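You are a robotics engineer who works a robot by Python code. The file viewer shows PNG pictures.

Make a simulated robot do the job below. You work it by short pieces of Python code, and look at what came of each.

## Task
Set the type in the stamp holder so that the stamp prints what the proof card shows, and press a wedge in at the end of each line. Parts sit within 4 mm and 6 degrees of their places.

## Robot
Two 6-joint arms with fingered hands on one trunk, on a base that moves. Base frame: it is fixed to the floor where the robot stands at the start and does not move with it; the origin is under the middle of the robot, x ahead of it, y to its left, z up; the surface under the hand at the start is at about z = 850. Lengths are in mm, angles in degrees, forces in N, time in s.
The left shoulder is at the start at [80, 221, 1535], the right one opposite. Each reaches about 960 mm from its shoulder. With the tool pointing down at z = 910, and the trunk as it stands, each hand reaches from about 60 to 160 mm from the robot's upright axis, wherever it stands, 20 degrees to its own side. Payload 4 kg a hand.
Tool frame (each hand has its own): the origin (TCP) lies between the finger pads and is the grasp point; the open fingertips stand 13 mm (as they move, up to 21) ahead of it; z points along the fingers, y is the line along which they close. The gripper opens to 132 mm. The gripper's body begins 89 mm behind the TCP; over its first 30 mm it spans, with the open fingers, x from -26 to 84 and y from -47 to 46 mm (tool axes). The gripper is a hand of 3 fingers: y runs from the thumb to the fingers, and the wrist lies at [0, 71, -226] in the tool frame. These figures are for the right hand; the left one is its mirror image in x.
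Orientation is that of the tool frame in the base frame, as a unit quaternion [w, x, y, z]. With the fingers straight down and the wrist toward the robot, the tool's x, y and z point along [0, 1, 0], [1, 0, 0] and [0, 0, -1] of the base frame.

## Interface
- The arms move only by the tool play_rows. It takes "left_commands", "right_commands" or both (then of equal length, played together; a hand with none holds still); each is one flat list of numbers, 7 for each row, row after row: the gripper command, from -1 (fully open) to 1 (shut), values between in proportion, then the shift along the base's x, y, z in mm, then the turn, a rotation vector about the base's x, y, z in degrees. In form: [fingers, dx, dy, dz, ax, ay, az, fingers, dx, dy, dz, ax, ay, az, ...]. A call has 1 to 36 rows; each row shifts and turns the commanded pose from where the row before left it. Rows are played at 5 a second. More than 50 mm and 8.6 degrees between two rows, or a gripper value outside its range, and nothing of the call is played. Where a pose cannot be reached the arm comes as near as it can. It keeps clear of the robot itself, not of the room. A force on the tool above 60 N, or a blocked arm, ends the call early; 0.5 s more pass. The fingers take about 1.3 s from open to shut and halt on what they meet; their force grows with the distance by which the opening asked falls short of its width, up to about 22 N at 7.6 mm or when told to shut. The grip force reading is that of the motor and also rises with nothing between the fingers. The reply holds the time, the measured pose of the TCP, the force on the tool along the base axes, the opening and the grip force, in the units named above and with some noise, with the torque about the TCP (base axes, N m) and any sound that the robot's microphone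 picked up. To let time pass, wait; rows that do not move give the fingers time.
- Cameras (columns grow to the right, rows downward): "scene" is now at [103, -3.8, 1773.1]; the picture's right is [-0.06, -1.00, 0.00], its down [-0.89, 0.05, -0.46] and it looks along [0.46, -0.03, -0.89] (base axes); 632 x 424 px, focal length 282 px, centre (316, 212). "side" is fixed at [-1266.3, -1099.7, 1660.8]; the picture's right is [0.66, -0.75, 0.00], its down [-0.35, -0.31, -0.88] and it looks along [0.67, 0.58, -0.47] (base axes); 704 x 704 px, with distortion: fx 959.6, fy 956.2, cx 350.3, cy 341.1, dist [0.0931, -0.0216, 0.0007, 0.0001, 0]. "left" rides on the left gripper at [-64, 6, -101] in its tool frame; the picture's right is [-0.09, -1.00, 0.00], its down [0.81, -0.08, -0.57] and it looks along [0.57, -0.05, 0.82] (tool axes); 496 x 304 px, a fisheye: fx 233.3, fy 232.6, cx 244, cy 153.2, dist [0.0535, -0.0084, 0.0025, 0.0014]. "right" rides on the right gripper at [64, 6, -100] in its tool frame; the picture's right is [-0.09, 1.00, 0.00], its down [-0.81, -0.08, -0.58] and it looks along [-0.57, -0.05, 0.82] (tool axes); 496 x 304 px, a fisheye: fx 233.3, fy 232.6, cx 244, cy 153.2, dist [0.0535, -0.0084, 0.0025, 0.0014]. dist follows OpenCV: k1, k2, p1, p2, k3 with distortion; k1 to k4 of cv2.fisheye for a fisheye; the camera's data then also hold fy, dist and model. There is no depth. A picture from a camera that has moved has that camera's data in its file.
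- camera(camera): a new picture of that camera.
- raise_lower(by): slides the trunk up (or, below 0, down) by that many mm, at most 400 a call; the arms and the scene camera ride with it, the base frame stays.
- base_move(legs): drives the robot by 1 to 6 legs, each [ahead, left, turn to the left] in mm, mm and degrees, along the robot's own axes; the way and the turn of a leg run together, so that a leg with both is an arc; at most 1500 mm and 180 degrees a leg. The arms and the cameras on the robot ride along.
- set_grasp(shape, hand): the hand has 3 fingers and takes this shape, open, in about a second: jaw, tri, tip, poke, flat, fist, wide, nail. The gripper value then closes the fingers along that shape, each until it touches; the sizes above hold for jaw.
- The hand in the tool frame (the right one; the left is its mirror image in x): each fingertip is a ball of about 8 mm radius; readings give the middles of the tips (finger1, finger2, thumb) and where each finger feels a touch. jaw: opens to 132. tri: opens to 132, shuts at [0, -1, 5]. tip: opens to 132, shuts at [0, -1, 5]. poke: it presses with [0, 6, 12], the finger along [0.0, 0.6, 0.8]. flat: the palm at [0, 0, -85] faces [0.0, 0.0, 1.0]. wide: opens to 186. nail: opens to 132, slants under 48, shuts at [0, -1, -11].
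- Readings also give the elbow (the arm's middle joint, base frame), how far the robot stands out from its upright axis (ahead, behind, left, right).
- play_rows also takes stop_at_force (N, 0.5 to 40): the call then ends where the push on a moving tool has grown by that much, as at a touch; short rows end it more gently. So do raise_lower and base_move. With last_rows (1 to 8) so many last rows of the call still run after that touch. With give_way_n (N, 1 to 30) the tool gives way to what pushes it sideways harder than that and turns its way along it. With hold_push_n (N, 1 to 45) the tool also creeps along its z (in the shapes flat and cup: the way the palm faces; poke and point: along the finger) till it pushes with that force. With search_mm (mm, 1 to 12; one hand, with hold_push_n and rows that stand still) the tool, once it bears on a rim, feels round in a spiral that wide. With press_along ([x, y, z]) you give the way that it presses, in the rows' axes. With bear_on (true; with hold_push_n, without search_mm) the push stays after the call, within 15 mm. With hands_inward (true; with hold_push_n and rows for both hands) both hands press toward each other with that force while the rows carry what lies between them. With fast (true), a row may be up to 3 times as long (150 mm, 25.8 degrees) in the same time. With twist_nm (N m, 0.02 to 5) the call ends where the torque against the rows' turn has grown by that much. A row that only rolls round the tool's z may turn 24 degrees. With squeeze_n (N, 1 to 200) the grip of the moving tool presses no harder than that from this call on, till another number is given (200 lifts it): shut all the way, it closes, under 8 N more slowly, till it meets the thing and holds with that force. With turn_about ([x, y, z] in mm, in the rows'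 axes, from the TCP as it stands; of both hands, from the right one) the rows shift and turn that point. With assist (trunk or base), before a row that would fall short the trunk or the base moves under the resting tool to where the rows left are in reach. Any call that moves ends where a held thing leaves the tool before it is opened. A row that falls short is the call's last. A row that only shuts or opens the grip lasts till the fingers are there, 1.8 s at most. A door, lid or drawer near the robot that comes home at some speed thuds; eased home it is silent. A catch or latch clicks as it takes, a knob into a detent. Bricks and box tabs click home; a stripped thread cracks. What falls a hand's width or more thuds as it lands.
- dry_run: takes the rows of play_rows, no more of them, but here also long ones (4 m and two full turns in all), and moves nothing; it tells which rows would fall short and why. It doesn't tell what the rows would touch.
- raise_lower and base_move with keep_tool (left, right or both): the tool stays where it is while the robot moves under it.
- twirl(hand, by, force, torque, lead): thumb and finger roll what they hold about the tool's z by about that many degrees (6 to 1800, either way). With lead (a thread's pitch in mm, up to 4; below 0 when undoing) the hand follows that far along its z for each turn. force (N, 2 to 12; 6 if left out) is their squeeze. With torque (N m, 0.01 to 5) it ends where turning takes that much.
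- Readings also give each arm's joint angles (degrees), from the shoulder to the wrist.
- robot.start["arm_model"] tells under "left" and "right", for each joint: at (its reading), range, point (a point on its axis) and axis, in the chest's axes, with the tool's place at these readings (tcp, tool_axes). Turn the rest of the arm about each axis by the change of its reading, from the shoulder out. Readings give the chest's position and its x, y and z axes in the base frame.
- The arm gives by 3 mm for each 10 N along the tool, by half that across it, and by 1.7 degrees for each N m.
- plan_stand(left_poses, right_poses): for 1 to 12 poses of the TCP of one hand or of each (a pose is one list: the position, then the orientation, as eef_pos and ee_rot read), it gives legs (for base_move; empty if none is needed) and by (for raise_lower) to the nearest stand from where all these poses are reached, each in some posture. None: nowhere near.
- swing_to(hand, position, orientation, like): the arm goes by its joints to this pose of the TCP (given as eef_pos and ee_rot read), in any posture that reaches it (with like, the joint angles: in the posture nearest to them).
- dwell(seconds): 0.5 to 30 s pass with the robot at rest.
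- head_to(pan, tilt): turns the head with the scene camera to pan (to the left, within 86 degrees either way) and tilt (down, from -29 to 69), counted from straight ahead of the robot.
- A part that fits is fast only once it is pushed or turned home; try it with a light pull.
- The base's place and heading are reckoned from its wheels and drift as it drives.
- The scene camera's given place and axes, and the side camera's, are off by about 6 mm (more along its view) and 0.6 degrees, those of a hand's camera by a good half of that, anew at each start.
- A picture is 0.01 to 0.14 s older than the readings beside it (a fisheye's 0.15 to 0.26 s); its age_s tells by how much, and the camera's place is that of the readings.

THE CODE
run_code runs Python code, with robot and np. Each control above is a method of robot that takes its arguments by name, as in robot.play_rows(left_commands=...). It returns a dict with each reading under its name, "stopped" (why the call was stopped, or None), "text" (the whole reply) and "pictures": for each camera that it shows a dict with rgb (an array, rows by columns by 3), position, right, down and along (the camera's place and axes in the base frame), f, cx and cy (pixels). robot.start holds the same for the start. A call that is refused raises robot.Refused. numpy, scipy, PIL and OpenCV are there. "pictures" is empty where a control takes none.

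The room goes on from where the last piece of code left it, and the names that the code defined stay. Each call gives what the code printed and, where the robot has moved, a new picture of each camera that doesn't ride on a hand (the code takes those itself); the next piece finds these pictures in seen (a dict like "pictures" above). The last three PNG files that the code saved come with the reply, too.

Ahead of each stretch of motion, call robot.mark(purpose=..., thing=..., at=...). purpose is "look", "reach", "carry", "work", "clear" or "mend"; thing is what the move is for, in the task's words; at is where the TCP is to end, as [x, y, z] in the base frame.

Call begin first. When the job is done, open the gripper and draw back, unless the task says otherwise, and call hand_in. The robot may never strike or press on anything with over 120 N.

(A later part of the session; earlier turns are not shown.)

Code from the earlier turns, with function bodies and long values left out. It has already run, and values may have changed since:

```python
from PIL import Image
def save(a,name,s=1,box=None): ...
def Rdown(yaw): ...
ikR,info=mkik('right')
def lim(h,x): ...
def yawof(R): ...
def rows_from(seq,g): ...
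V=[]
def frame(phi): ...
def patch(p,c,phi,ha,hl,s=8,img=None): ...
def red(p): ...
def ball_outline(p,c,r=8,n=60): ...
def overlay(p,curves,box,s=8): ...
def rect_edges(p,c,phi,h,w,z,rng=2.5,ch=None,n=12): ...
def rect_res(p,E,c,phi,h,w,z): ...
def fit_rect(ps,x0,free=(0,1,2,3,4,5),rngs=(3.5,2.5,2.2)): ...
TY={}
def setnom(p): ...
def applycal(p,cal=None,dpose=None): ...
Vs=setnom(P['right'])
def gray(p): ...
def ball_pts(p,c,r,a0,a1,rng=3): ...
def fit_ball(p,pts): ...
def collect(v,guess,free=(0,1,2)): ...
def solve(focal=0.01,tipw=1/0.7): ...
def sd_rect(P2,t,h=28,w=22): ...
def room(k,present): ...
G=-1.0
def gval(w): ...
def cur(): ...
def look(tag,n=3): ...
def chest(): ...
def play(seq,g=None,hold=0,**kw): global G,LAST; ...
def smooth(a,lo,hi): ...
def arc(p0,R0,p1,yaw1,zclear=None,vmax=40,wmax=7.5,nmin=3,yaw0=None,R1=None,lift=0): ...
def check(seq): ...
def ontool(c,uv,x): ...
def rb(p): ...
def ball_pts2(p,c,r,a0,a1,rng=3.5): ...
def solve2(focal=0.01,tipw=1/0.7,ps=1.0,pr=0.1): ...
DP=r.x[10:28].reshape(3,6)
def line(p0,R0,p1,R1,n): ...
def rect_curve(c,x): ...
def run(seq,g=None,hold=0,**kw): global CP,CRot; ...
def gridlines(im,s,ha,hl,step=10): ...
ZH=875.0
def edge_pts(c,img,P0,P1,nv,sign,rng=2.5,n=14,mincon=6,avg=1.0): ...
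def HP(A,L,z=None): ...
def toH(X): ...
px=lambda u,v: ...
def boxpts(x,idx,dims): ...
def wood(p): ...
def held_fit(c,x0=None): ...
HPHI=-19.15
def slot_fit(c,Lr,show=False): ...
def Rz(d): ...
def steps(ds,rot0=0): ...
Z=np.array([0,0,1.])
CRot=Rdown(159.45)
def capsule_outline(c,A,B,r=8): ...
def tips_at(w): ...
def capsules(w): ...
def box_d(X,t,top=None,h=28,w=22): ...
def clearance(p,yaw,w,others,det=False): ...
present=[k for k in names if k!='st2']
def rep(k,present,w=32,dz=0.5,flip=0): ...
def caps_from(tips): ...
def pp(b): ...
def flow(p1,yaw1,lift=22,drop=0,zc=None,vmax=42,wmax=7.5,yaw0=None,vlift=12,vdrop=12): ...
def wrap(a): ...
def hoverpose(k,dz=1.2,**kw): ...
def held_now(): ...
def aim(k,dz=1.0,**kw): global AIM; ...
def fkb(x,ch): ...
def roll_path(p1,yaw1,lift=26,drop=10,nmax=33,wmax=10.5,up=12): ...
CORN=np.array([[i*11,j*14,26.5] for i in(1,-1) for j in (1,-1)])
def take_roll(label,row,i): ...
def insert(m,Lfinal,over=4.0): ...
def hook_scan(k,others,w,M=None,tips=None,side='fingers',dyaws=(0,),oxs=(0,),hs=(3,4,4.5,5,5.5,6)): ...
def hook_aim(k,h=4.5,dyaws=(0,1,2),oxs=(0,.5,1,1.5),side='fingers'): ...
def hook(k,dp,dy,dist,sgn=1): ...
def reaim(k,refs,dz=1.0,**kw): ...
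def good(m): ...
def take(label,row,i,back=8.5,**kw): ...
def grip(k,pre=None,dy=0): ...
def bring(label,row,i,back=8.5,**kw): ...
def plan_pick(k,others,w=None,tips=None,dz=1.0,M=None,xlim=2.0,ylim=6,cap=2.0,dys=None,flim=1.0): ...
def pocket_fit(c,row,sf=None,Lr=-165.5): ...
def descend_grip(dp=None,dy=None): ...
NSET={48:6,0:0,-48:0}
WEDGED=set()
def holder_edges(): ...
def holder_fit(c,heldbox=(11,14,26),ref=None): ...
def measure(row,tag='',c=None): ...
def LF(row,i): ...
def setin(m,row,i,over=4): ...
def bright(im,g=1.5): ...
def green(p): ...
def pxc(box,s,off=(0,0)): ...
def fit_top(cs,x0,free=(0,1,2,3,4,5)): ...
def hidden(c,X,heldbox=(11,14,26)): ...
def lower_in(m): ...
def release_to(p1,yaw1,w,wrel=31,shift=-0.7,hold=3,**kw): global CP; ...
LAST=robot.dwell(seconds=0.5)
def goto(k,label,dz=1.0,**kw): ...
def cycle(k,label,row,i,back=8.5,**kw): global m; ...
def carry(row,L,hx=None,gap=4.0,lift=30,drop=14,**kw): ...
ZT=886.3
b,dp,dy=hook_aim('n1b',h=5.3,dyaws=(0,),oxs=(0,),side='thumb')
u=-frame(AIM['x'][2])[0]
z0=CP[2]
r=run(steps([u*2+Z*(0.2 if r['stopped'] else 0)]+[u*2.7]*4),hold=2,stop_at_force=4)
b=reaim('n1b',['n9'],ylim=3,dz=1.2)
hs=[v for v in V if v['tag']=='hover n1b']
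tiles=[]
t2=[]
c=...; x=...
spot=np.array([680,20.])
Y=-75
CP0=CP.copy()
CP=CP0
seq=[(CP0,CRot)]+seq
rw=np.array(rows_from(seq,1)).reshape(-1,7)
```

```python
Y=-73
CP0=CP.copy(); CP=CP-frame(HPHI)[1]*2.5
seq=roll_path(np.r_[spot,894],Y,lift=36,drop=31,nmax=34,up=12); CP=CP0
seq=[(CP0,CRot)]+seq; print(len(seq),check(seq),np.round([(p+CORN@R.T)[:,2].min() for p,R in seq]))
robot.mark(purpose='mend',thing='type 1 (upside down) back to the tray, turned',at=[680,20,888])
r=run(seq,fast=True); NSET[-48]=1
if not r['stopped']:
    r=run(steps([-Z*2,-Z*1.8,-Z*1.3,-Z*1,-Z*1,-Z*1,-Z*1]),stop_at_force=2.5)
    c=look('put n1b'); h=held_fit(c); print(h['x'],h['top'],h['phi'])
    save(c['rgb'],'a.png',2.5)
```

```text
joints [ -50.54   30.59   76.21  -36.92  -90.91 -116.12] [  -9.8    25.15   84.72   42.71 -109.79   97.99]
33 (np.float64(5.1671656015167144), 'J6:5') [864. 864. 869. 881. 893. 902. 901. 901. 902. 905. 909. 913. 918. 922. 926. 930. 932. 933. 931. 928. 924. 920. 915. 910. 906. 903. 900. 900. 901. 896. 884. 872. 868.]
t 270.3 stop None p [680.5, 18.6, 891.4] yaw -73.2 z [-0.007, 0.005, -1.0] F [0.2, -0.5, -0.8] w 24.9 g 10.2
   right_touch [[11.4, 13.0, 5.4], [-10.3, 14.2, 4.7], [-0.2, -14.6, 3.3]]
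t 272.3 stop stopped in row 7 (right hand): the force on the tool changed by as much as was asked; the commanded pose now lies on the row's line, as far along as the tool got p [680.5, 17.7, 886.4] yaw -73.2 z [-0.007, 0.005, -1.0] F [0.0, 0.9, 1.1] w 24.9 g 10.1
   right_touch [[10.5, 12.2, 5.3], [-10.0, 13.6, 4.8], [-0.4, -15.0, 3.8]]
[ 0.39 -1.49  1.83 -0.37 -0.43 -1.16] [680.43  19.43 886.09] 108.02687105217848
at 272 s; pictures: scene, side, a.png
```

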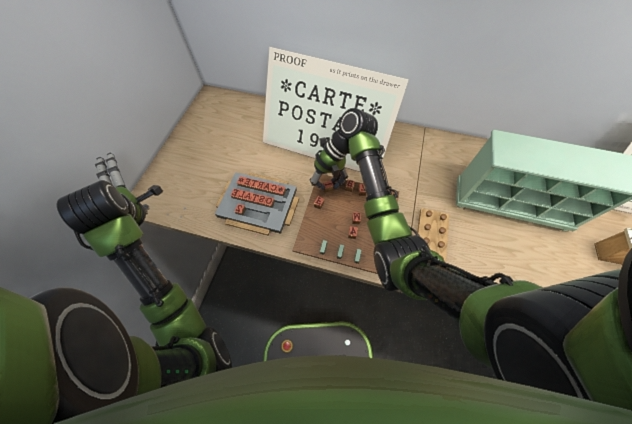

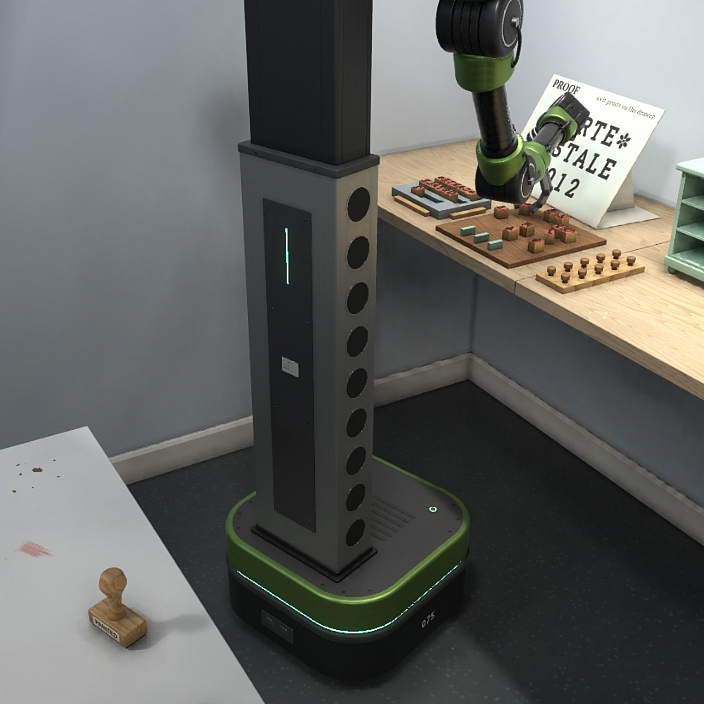

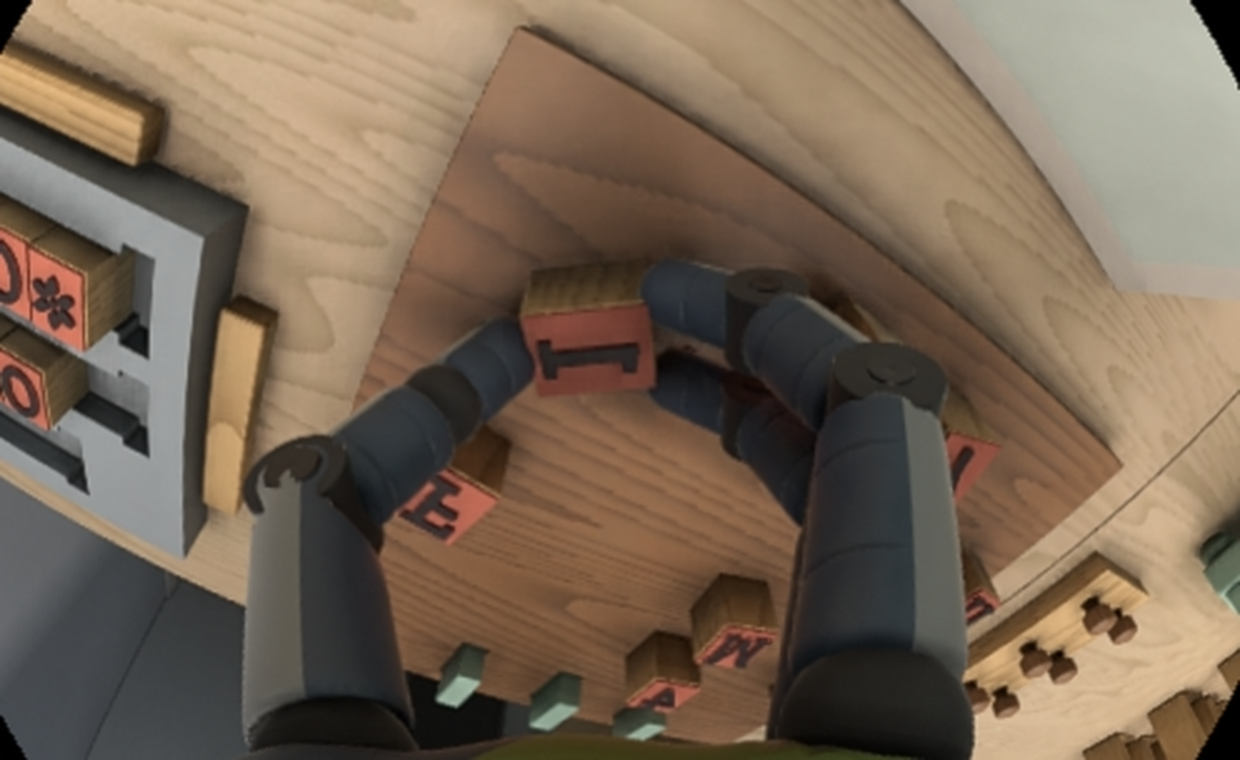

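```python
TY['n1b']=np.r_[h['top'][:2],h['phi']-180,27.7,21.5,ZT]; present.append('n1b')
TY['n9'][:3]+=[1.2,-1.7,-1.3]
b=plan_pick('n1a',present,w=34,dz=1.2); print(pp(b))
p1=np.r_[b['p'][:2],ZT+21]
robot.mark(purpose='reach',thing='type 1',at=[*p1[:2],888])
release_to(p1,b['yaw']-360,34,wrel=34,shift=0); print(LAST['right_joint angles'])
A_=aim('n1a',dz=1.2); print(A_['ok'])
```

```text
{'sc': 2.1, 'w': 34.0, 'dyaw': 0.0, 'ox': 0.0, 'oy': 1.1, 'own': 2.0, 'oth': 3.9, 'p': array([ 555.79, -116.89,  887.5 ]), 'yaw': 212.9}
t 276.8 stop None p [556.1, -116.7, 908.1] yaw -147.0 z [-0.004, -0.007, -1.0] F [0.3, 0.3, -0.4] w 34.3 g 0.1
[2.4, -6.9, 0.0, 124.2, 21.9, -83.8, 148.5]
n1a seen-map [-0.19 -1.52  0.28] [12, 12, 12, 12] 0.15 nbrs [('P', [-0.4, 0.2, 0.4]), ('U', [-1.3, 0.6, 0.3])]
{'sc': 2.1, 'w': None, 'dyaw': 0.0, 'ox': 0.0, 'oy': 1.4, 'own': 2.0, 'oth': 3.5, 'p': array([ 555.55, -118.45,  887.5 ]), 'yaw': 213.1} dp [ -0.38  -2.45 -19.72] dyaw -0.0 tips [[12.0, 25.1, 4.4], [-12.5, 25.3, 4.5], [-0.1, -26.4, 4.6]] cam-cmd [ 0.14  0.88 -0.2 ]
True
at 277 s; pictures: scene, side, aim.png
```

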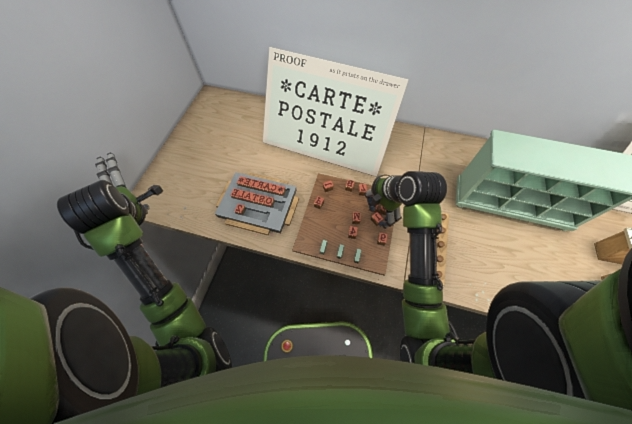

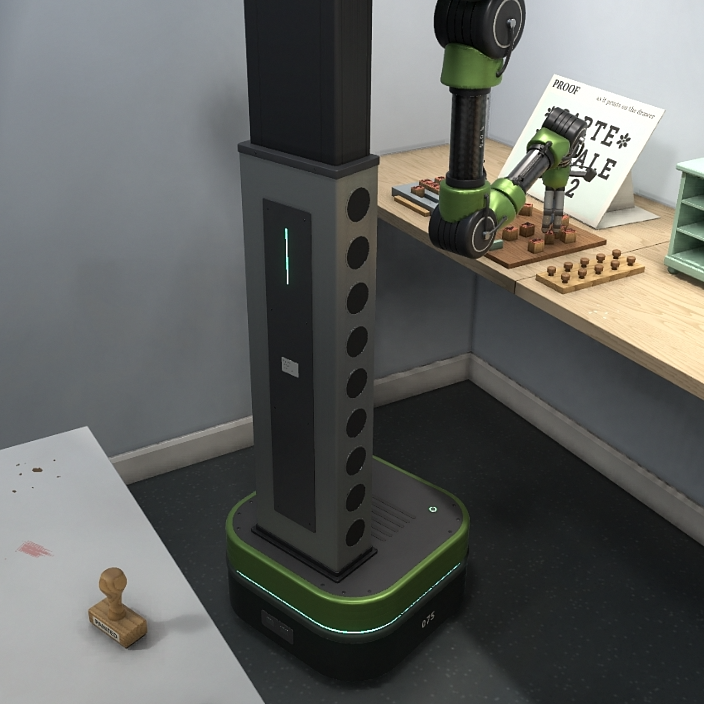

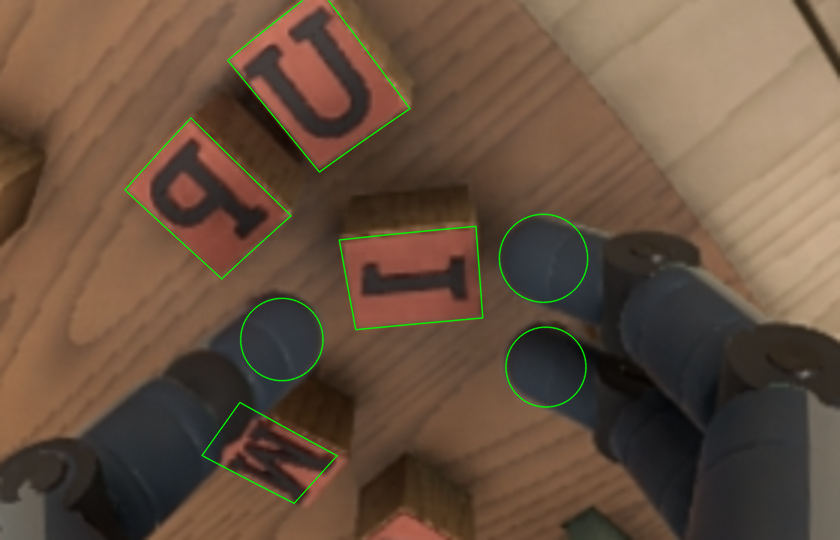

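```python
def take_roll(label,row,i):
    if not descend_grip(): print('GRIP FAILED'); return None
    h=held_now(); hx=h['x'].copy(); hx[:3]=[np.clip(0.6*hx[0],-1.5,1.5),-0.7,1.5]; hx[5]=np.clip(hx[5],-4,4)
    yaw=HPHI+.3+180+hx[5]; R=Rdown(yaw); p1=HP(row-1.5,LF(row,i)-9,ZH+4.5+25.5)-R@hx[:3]
    seq=roll_path(p1,yaw,lift=35,drop=22,nmax=33,up=14); ck=check(seq); assert ck[0]>0.5,ck
    low=[(p+CORN@R.T)[:,2].min() for p,R in seq]; card=[733+(p[2]-850)*.49-p[:2]@[.92,-.39] for p,R in seq]; print('low',np.round(low),'card',min(card)); assert min(low[4:-3])>893 and min(card)>70
    robot.mark(purpose='carry',thing=f'type {label} to line {2-row//48}',at=HP(row,LF(row,i),890).tolist())
    run(seq,hold=3,fast=True)
    m=measure(row); m['gap']+=0.5*(m['h']['x'][2]-1.5); Image.fromarray(overlay(m['c'],m['h']['cs'],(140,40,340,200),4)).save('hov.png'); return m
m=take_roll('1',-48,1)
if good(m): setin(m,-48,1)
```

```text
t 278.4 stop None p [554.8, -118.8, 888.4] yaw -147.0 z [-0.005, -0.004, -1.0] F [-0.4, 0.2, -0.4] w 34.3 g 0.1
t 279.7 stop None p [554.4, -118.5, 888.2] yaw -147.0 z [-0.005, -0.009, -1.0] F [0.2, -0.9, 0.1] w 25.0 g 9.9
   right_touch [[10.9, 14.4, 5.2], [-10.6, 14.4, 4.2], [-0.2, -13.2, 4.1]]
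held [-0.16 -0.5   2.87  0.72 -0.8  -0.14] [12, 12, 10, 10, 0, 4, 7] 0.12
joints [  3.32  -5.81 124.78  22.37 -85.45 148.86] [ -50.26   29.84   77.71  -36.79  -90.94 -116.96]
low [861. 867. 880. 893. 899. 898. 900. 904. 909. 917. 925. 933. 942. 950. 957. 963. 967. 970. 968. 964. 958. 952. 944. 936. 928. 920. 913. 908. 905. 904. 904. 899. 886.
 880.] card 98.969133698924
t 287.0 stop None p [600.0, 266.9, 906.2] yaw 160.9 z [-0.003, -0.002, -1.0] F [-0.1, -0.4, -1.3] w 25.2 g 10.8
   right_touch [[10.6, 14.2, 5.0], [-9.5, 13.8, 4.9], [-0.3, -14.0, 4.0]]
held [ 0.25 -0.52  2.73  0.65 -1.57 -0.57] [12, 8, 10, 10, 10, 10, 10] holder [-1.25  0.49  0.22 -0.53] 0.05 [53, 18]
dA 2.23 L -69.5 dphi -0.45 gap 4.1 tcp [-52.24 -69.35 906.79] cmd [-50.2 -71.9 906.5]
t 288.8 stop None p [601.6, 267.8, 891.4] yaw 160.9 z [-0.003, -0.002, -1.0] F [0.2, 0.0, 0.1] w 25.2 g 10.0
   right_touch [[10.9, 13.9, 4.4], [-10.4, 14.0, 5.2], [-0.3, -14.0, 4.8]]
t 290.7 stop stopped in row 7 (right hand): the force on the tool changed by as much as was asked; the commanded pose now lies on the row's line, as far along as the tool got p [605.5, 272.7, 890.9] yaw 160.9 z [-0.003, -0.002, -1.0] F [-0.4, -0.9, 0.3] w 25.2 g 10.4
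   right_touch [[11.1, 14.0, 5.3], [-10.4, 14.0, 4.4], [0.0, -13.8, 3.9]]
slid 6.8, expected 6.7
held [-0.01 -0.52  3.27  1.02 -0.79 -0.62] [12, 1, 10, 10, 10, 8, 9] holder [-0.7  -1.03  0.18  0.67] 0.04 [49, 11]
dA -0.29 L -63.3 dphi -0.43 gap -11.6 tcp [-49.34 -64.67 892.84] cmd [-48.61 -65.07 890.9 ]
at 291 s; pictures: scene, side, hov.png, set.png
```

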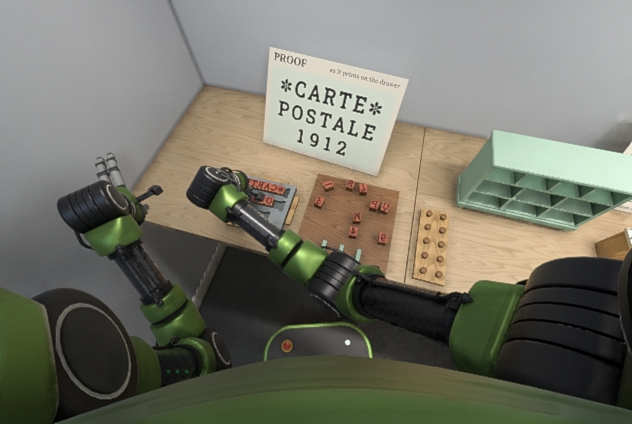

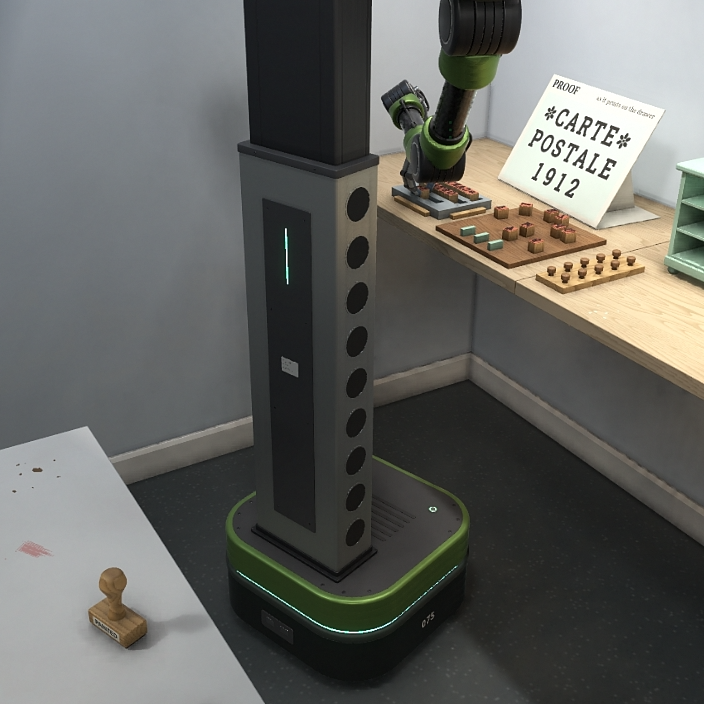

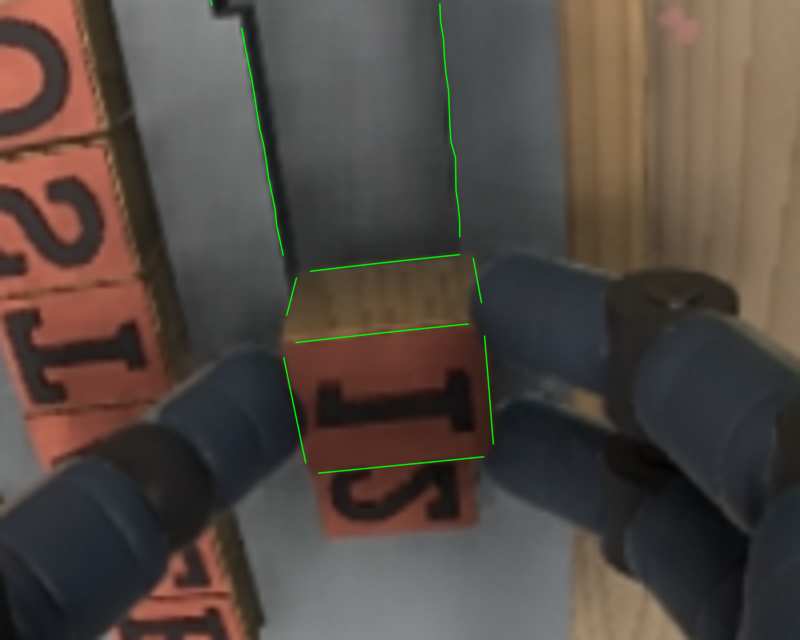

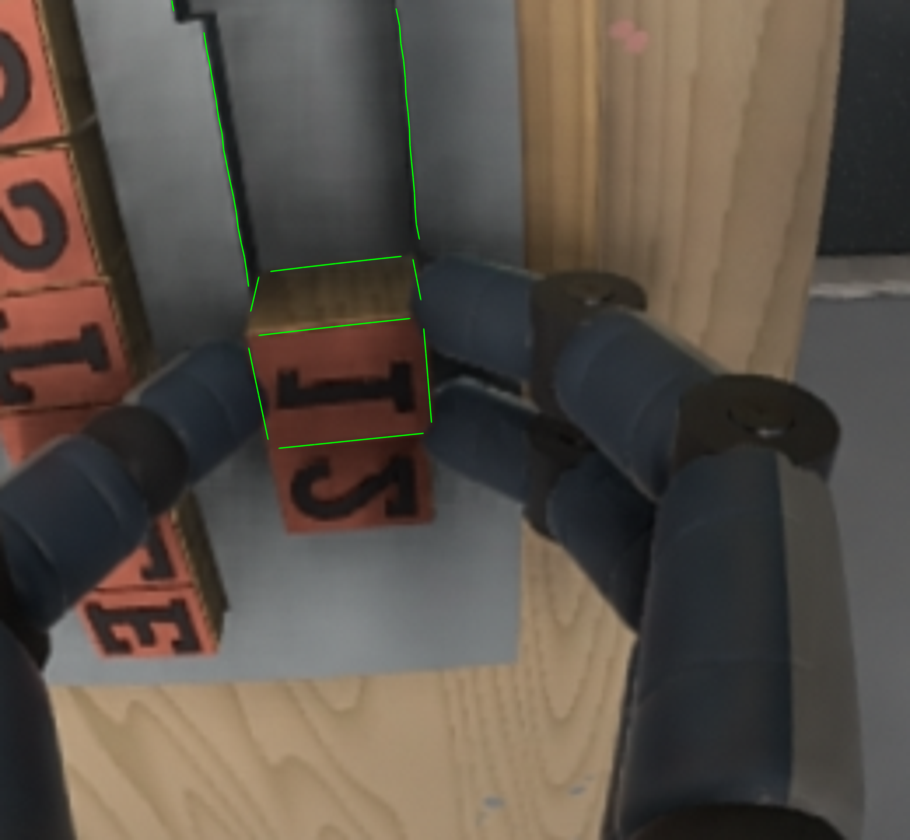

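```python
TY['M'][:2]+=[-2,1]
ok=cycle('P','P',0,6,back=8,dz=1.0) and cycle('n9','9',-48,2,back=8,dz=1.0); print(ok)
```

```text
{'sc': 2.1, 'w': 34.0, 'dyaw': 0.0, 'ox': 0.0, 'oy': 0.0, 'own': 3.1, 'oth': 9.5, 'p': array([ 602.36, -112.85,  887.3 ]), 'yaw': 157.1}
t 295.1 stop None p [600.8, -111.5, 906.8] yaw 156.9 z [0.001, -0.004, -1.0] F [0.2, 0.1, 0.6] w 33.6 g 0.2
P seen-map [-0.61 -0.92 -0.01] [12, 12, 12, 12] 0.17 nbrs [('U', [-0.9, 0.3, -0.3])]
{'sc': 2.1, 'w': None, 'dyaw': 0.0, 'ox': 0.0, 'oy': 0.0, 'own': 3.0, 'oth': 8.7, 'p': array([ 602.06, -113.9 ,  887.3 ]), 'yaw': 157.1} dp [  1.2   -3.47 -19.86] dyaw 0.1 tips [[11.8, 24.5, 5.0], [-12.4, 25.8, 5.6], [0.2, -25.6, 3.7]] cam-cmd [-1.5   2.42 -0.34]
t 296.6 stop None p [602.3, -115.8, 889.4] yaw 156.9 z [0.002, -0.006, -1.0] F [0.1, -0.6, -1.0] w 33.6 g 0.1
t 297.9 stop None p [602.1, -115.8, 889.2] yaw 156.9 z [0.002, -0.006, -1.0] F [0.1, -0.2, -0.9] w 25.1 g 9.9
   right_touch [[10.0, 13.3, 4.9], [-11.2, 13.8, 5.1], [-0.2, -13.4, 2.9]]
held [-1.81 -0.69  2.07  1.07 -0.98  1.03] [12, 12, 10, 10, 1, 2, 10] 0.21
t 301.3 stop None p [621.7, 179.3, 906.0] yaw 161.8 z [-0.002, 0.003, -1.0] F [0.4, 0.1, -0.7] w 25.3 g 10.5
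   right_touch [[9.6, 13.7, 4.5], [-11.3, 13.7, 5.2], [-0.4, -14.0, 3.8]]
held [-1.37 -0.56  1.79  1.43 -2.13  1.4 ] [12, 4, 10, 10, 10, 10, 10] holder [-0.09  0.2   0.07 -2.05] 0.08 [11, 24]
dA 1.08 L -144.5 dphi 0.78 gap 5.4 tcp [  -2.3  -146.66  905.59] cmd [  -1.47 -148.9   906.5 ]
t 303.1 stop None p [621.8, 177.9, 891.2] yaw 162.6 z [-0.002, 0.003, -1.0] F [0.4, 0.1, -0.3] w 25.3 g 10.1
   right_touch [[10.4, 12.8, 5.5], [-11.1, 13.6, 5.2], [-0.1, -13.4, 2.9]]
t 305.2 stop stopped in row 7 (right hand): the force on the tool changed by as much as was asked; the commanded pose now lies on the row's line, as far along as the tool got p [624.5, 183.2, 890.2] yaw 162.6 z [-0.003, 0.0, -1.0] F [0.3, -1.5, -0.3] w 25.4 g 10.1
   right_touch [[9.5, 14.5, 5.0], [-10.7, 14.2, 5.1], [0.4, -13.7, 2.9]]
slid 5.5, expected 4.7
held [-1.6  -0.78  2.02  1.78 -1.03  1.68] [12, 1, 10, 10, 10, 10, 9] holder [-0.17 -0.51  0.14 -1.37] 0.07 [13, 24]
dA -0.38 L -139.2 dphi 0.08 gap -11.6 tcp [  -1.14 -141.83  889.58] cmd [  -1.3  -143.38  890.2 ]
{'sc': 2.1, 'w': 34.0, 'dyaw': 0.0, 'ox': 0.0, 'oy': 0.0, 'own': 3.1, 'oth': 90.8, 'p': array([ 490.51, -121.69,  887.3 ]), 'yaw': 163.0}
t 309.2 stop None p [490.7, -122.8, 909.3] yaw 163.2 z [0.002, 0.001, -1.0] F [0.4, -0.9, -0.2] w 34.1 g 0.2
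n9 seen-map [ 2.21 -0.35 -0.35] [12, 12, 12, 12] 0.11 nbrs []
{'sc': 2.1, 'w': None, 'dyaw': 0.0, 'ox': 0.0, 'oy': 0.0, 'own': 3.1, 'oth': 90.8, 'p': array([ 492.97, -122.11,  887.3 ]), 'yaw': 162.6} dp [  0.43  -0.47 -20.77] dyaw -0.6 tips [[12.4, 24.7, 5.3], [-12.1, 24.4, 5.1], [-0.3, -25.4, 3.6]] cam-cmd [2.03 0.04 1.92]
t 310.7 stop None p [491.2, -120.9, 887.6] yaw 162.5 z [-0.001, 0.002, -1.0] F [-0.2, 0.2, 0.0] w 34.1 g 0.1
t 311.9 stop None p [491.0, -121.1, 886.8] yaw 162.5 z [-0.001, 0.002, -1.0] F [-0.8, -0.3, -0.3] w 26.2 g 10.0
   right_touch [[10.9, 14.3, 4.9], [-11.1, 12.9, 4.8], [-0.4, -13.8, 3.2]]
held [-0.61 -1.38  1.79  0.38 -1.03  0.01] [12, 12, 10, 10, 0, 4, 9] 0.13
t 315.7 stop None p [594.8, 246.3, 907.4] yaw 161.2 z [0.002, 0.001, -1.0] F [0.6, -0.1, -0.4] w 25.9 g 10.0
   right_touch [[10.4, 13.9, 4.7], [-10.6, 12.8, 4.7], [0.7, -14.6, 2.5]]
held [-0.16 -1.2   1.31  1.69 -1.12  0.71] [12, 10, 10, 10, 10, 10, 10] holder [-1.66 -1.08 -0.34 -0.3 ] 0.09 [32, 36]
dA -1.09 L -90.1 dphi -0.03 gap 6.1 tcp [-50.52 -91.85 907.56] cmd [-49.5  -93.17 906.5 ]
t 317.7 stop None p [593.5, 248.7, 890.6] yaw 161.0 z [0.0, 0.0, -1.0] F [0.9, 0.8, 0.1] w 25.9 g 9.5
   right_touch [[11.0, 12.4, 4.3], [-11.9, 13.0, 5.2], [-0.4, -14.4, 2.7]]
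t 319.6 stop stopped in row 7 (right hand): the force on the tool changed by as much as was asked; the commanded pose now lies on the row's line, as far along as the tool got p [596.0, 251.8, 890.1] yaw 161.0 z [0.0, 0.0, -1.0] F [-0.2, -1.7, -0.2] w 25.9 g 10.0
   right_touch [[10.6, 13.0, 5.6], [-11.3, 13.3, 5.1], [0.3, -15.4, 2.8]]
slid 5.2, expected 5.3
held [-0.51 -2.01  2.18  0.41 -0.32 -0.06] [12, 0, 10, 10, 10, 10, 9] holder [-0.61 -0.1   0.07 -1.72] 0.09 [32, 31]
dA -0.17 L -85.2 dphi -0.29 gap -12.1 tcp [-50.63 -86.01 888.86] cmd [-50.73 -87.93 890.1 ]
True
at 320 s; pictures: scene, side, aim.png, hov.png, set.png
```

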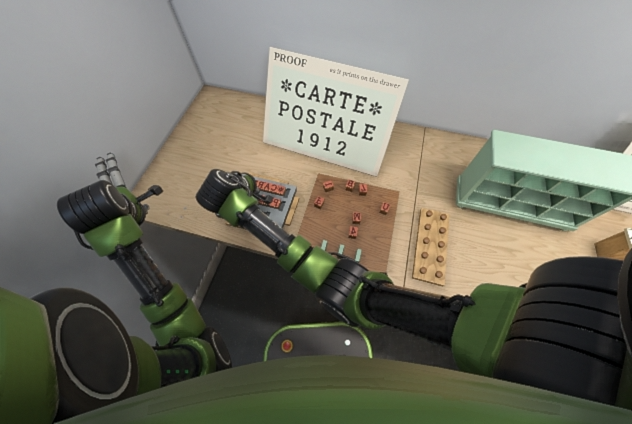

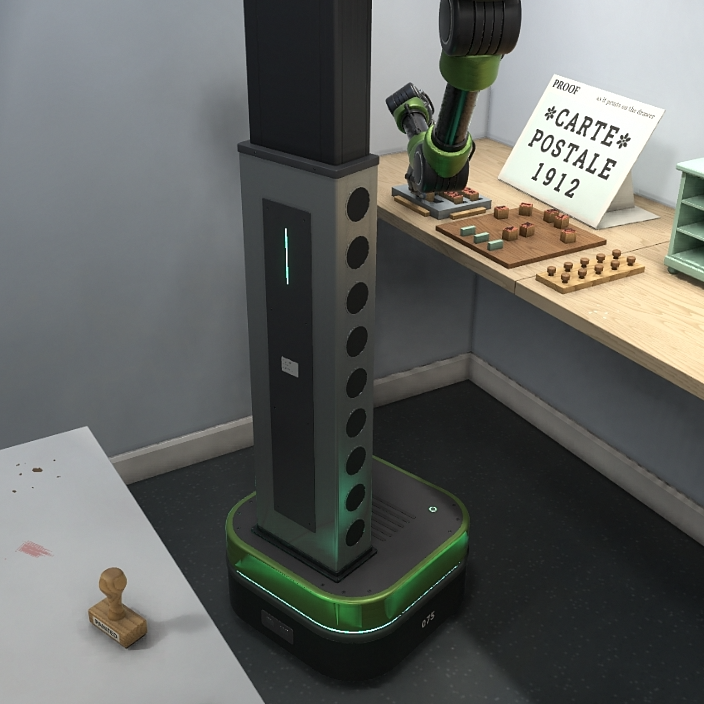

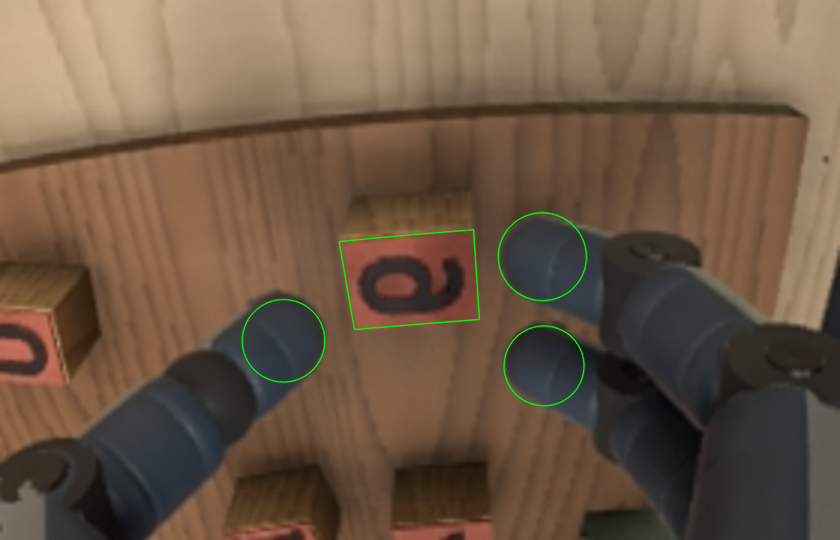

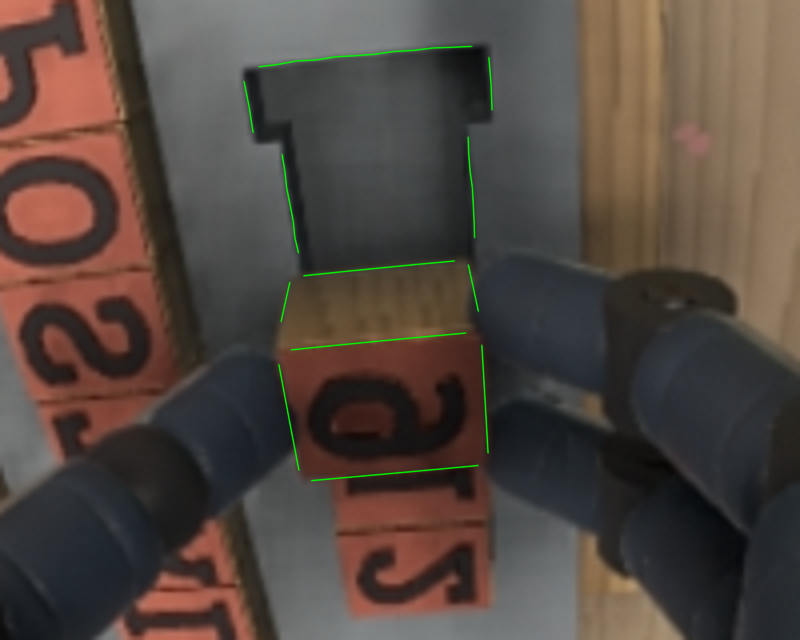

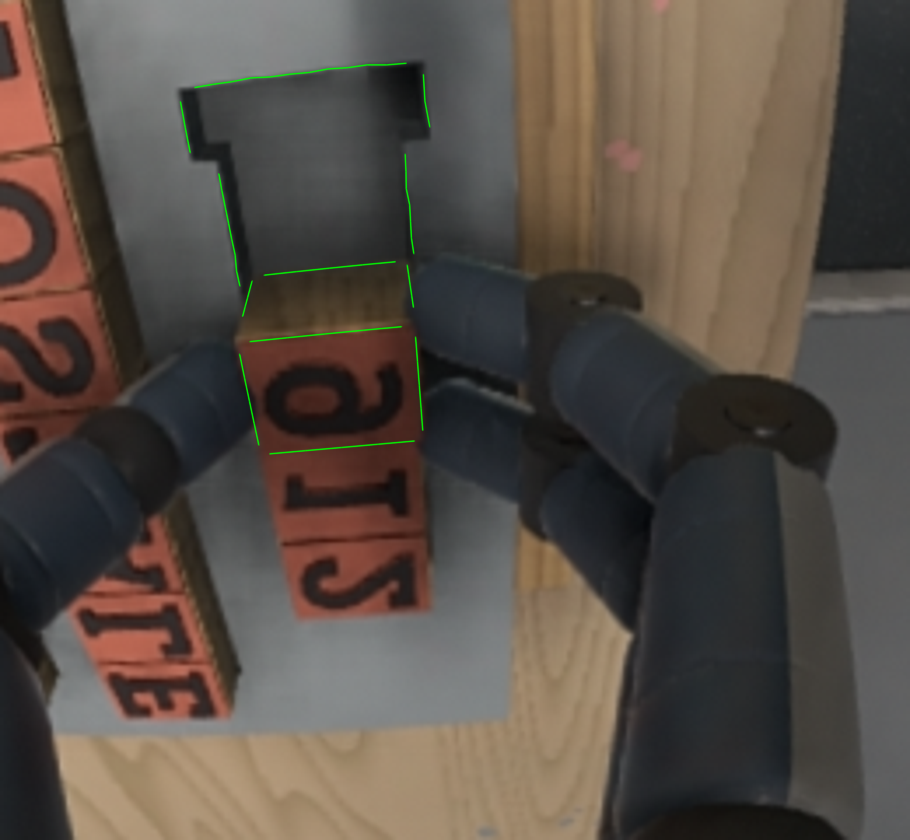

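```python
A_=goto('n1b','1',dz=1.0); print(A_['ok'])
c=AIM['c']; x=AIM['x']; Image.fromarray(bright(patch(c,(x[0],x[1],ZT),x[2],16,13,10),1.3)).save('a.png')
```

```text
{'sc': 2.1, 'w': 34.0, 'dyaw': 0.0, 'ox': 0.0, 'oy': 0.0, 'own': 3.1, 'oth': 11.3, 'p': array([680.09,  20.45, 887.3 ]), 'yaw': 108.0}
t 323.3 stop None p [679.4, 21.7, 907.6] yaw 108.1 z [-0.004, -0.003, -1.0] F [0.3, -0.7, 0.0] w 33.7 g 0.1
n1b seen-map [ 0.96 -0.89 -0.27] [12, 12, 12, 12] 0.1 nbrs []
{'sc': 2.1, 'w': None, 'dyaw': 0.0, 'ox': 0.0, 'oy': 0.0, 'own': 3.1, 'oth': 11.3, 'p': array([681.12,  19.36, 887.3 ]), 'yaw': 107.8} dp [  0.62  -2.45 -20.01] dyaw -0.5 tips [[11.8, 24.7, 5.3], [-12.4, 24.6, 4.9], [-0.6, -25.7, 3.6]] cam-cmd [0.41 1.36 0.02]
True
at 323 s; pictures: scene, side, aim.png, a.png
```

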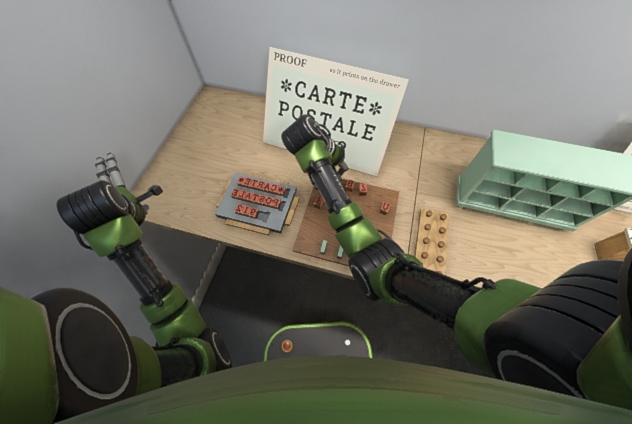

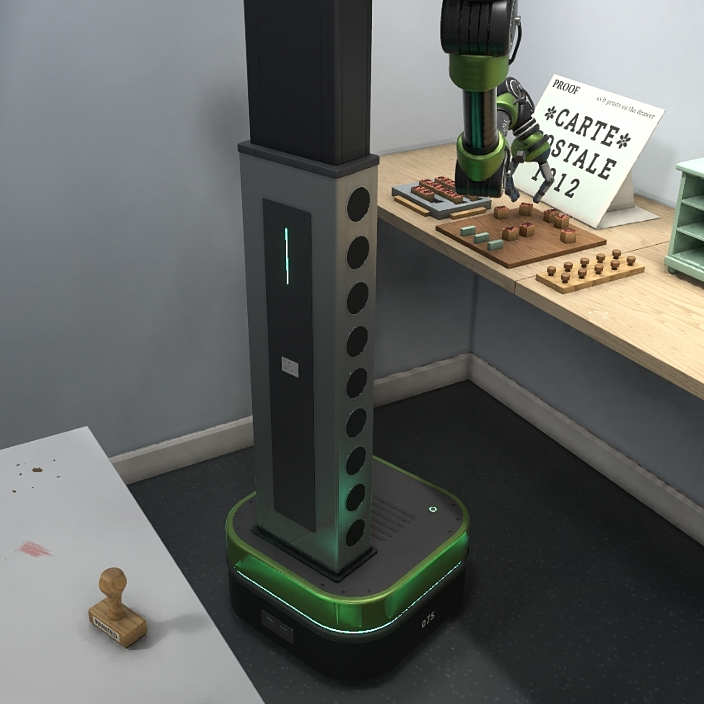

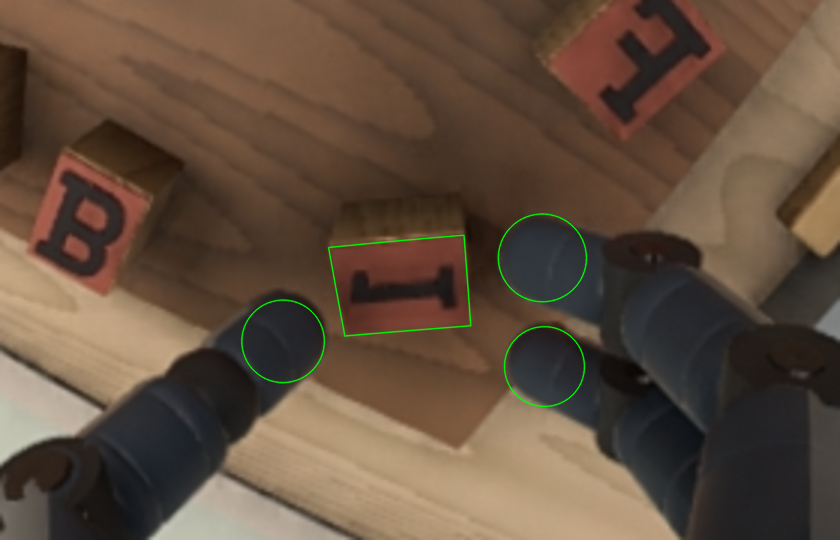

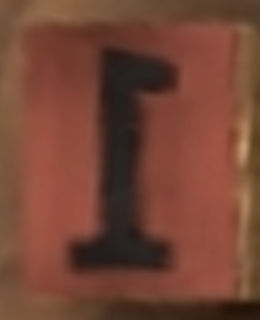

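```python
import inspect
print(CP, yawof(CRot), G, present, NSET, WEDGED)
```

```text
[680.09  20.45 907.3 ] 108.02687105217848 0.48484848484848486 ['B', 's7', 'U', 'F', 'M', 'n4', 'n1b'] {48: 7, 0: 7, -48: 3} set()
at 323 s; pictures: none, as the robot has not moved
```

```python
m=None
if descend_grip():
    m=bring('1',-48,3,back=8,drop=20)
    print(good(m), {k:v for k,v in m.items() if k in('dA','dphi','gap')}, m['h']['x'], m['sf'][:2])
```

```text
t 324.8 stop None p [681.0, 19.1, 887.1] yaw 107.7 z [0.001, -0.004, -1.0] F [-0.3, -0.4, 0.7] w 33.7 g 0.0
t 326.1 stop None p [681.1, 19.2, 886.9] yaw 107.7 z [0.003, -0.004, -1.0] F [-0.5, -0.4, -0.7] w 25.1 g 9.8
   right_touch [[11.0, 14.6, 4.8], [-10.8, 14.7, 4.9], [0.2, -12.7, 4.2]]
held [-0.92  0.28  0.83  0.6  -0.23  0.58] [12, 12, 10, 10, 0, 2, 9] 0.14
t 329.3 stop None p [589.2, 226.8, 907.5] yaw 161.9 z [0.003, -0.0, -1.0] F [0.9, 0.7, 0.2] w 25.1 g 9.9
   right_touch [[11.8, 14.9, 5.0], [-10.8, 14.7, 5.0], [0.5, -12.9, 4.6]]
held [-0.61  0.19  0.52  1.15 -1.01  1.09] [12, 6, 10, 10, 10, 10, 10] holder [-0.6  -0.18 -0.14 -2.43] 0.11 [17, 36]
dA -0.08 L -111.7 dphi 0.07 gap 7.3 tcp [ -48.92 -112.94  905.88] cmd [ -49.49 -115.37  906.5 ]
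True {'dA': np.float64(-0.0779576931748096), 'dphi': np.float64(0.06787771968033951), 'gap': np.float64(6.811138438183731)} [-0.61  0.19  0.52  1.15 -1.01  1.09] (array([-0.6 , -0.18, -0.14, -2.43]), np.float64(0.10660969890932451))
at 329 s; pictures: scene, side, hov.png
```

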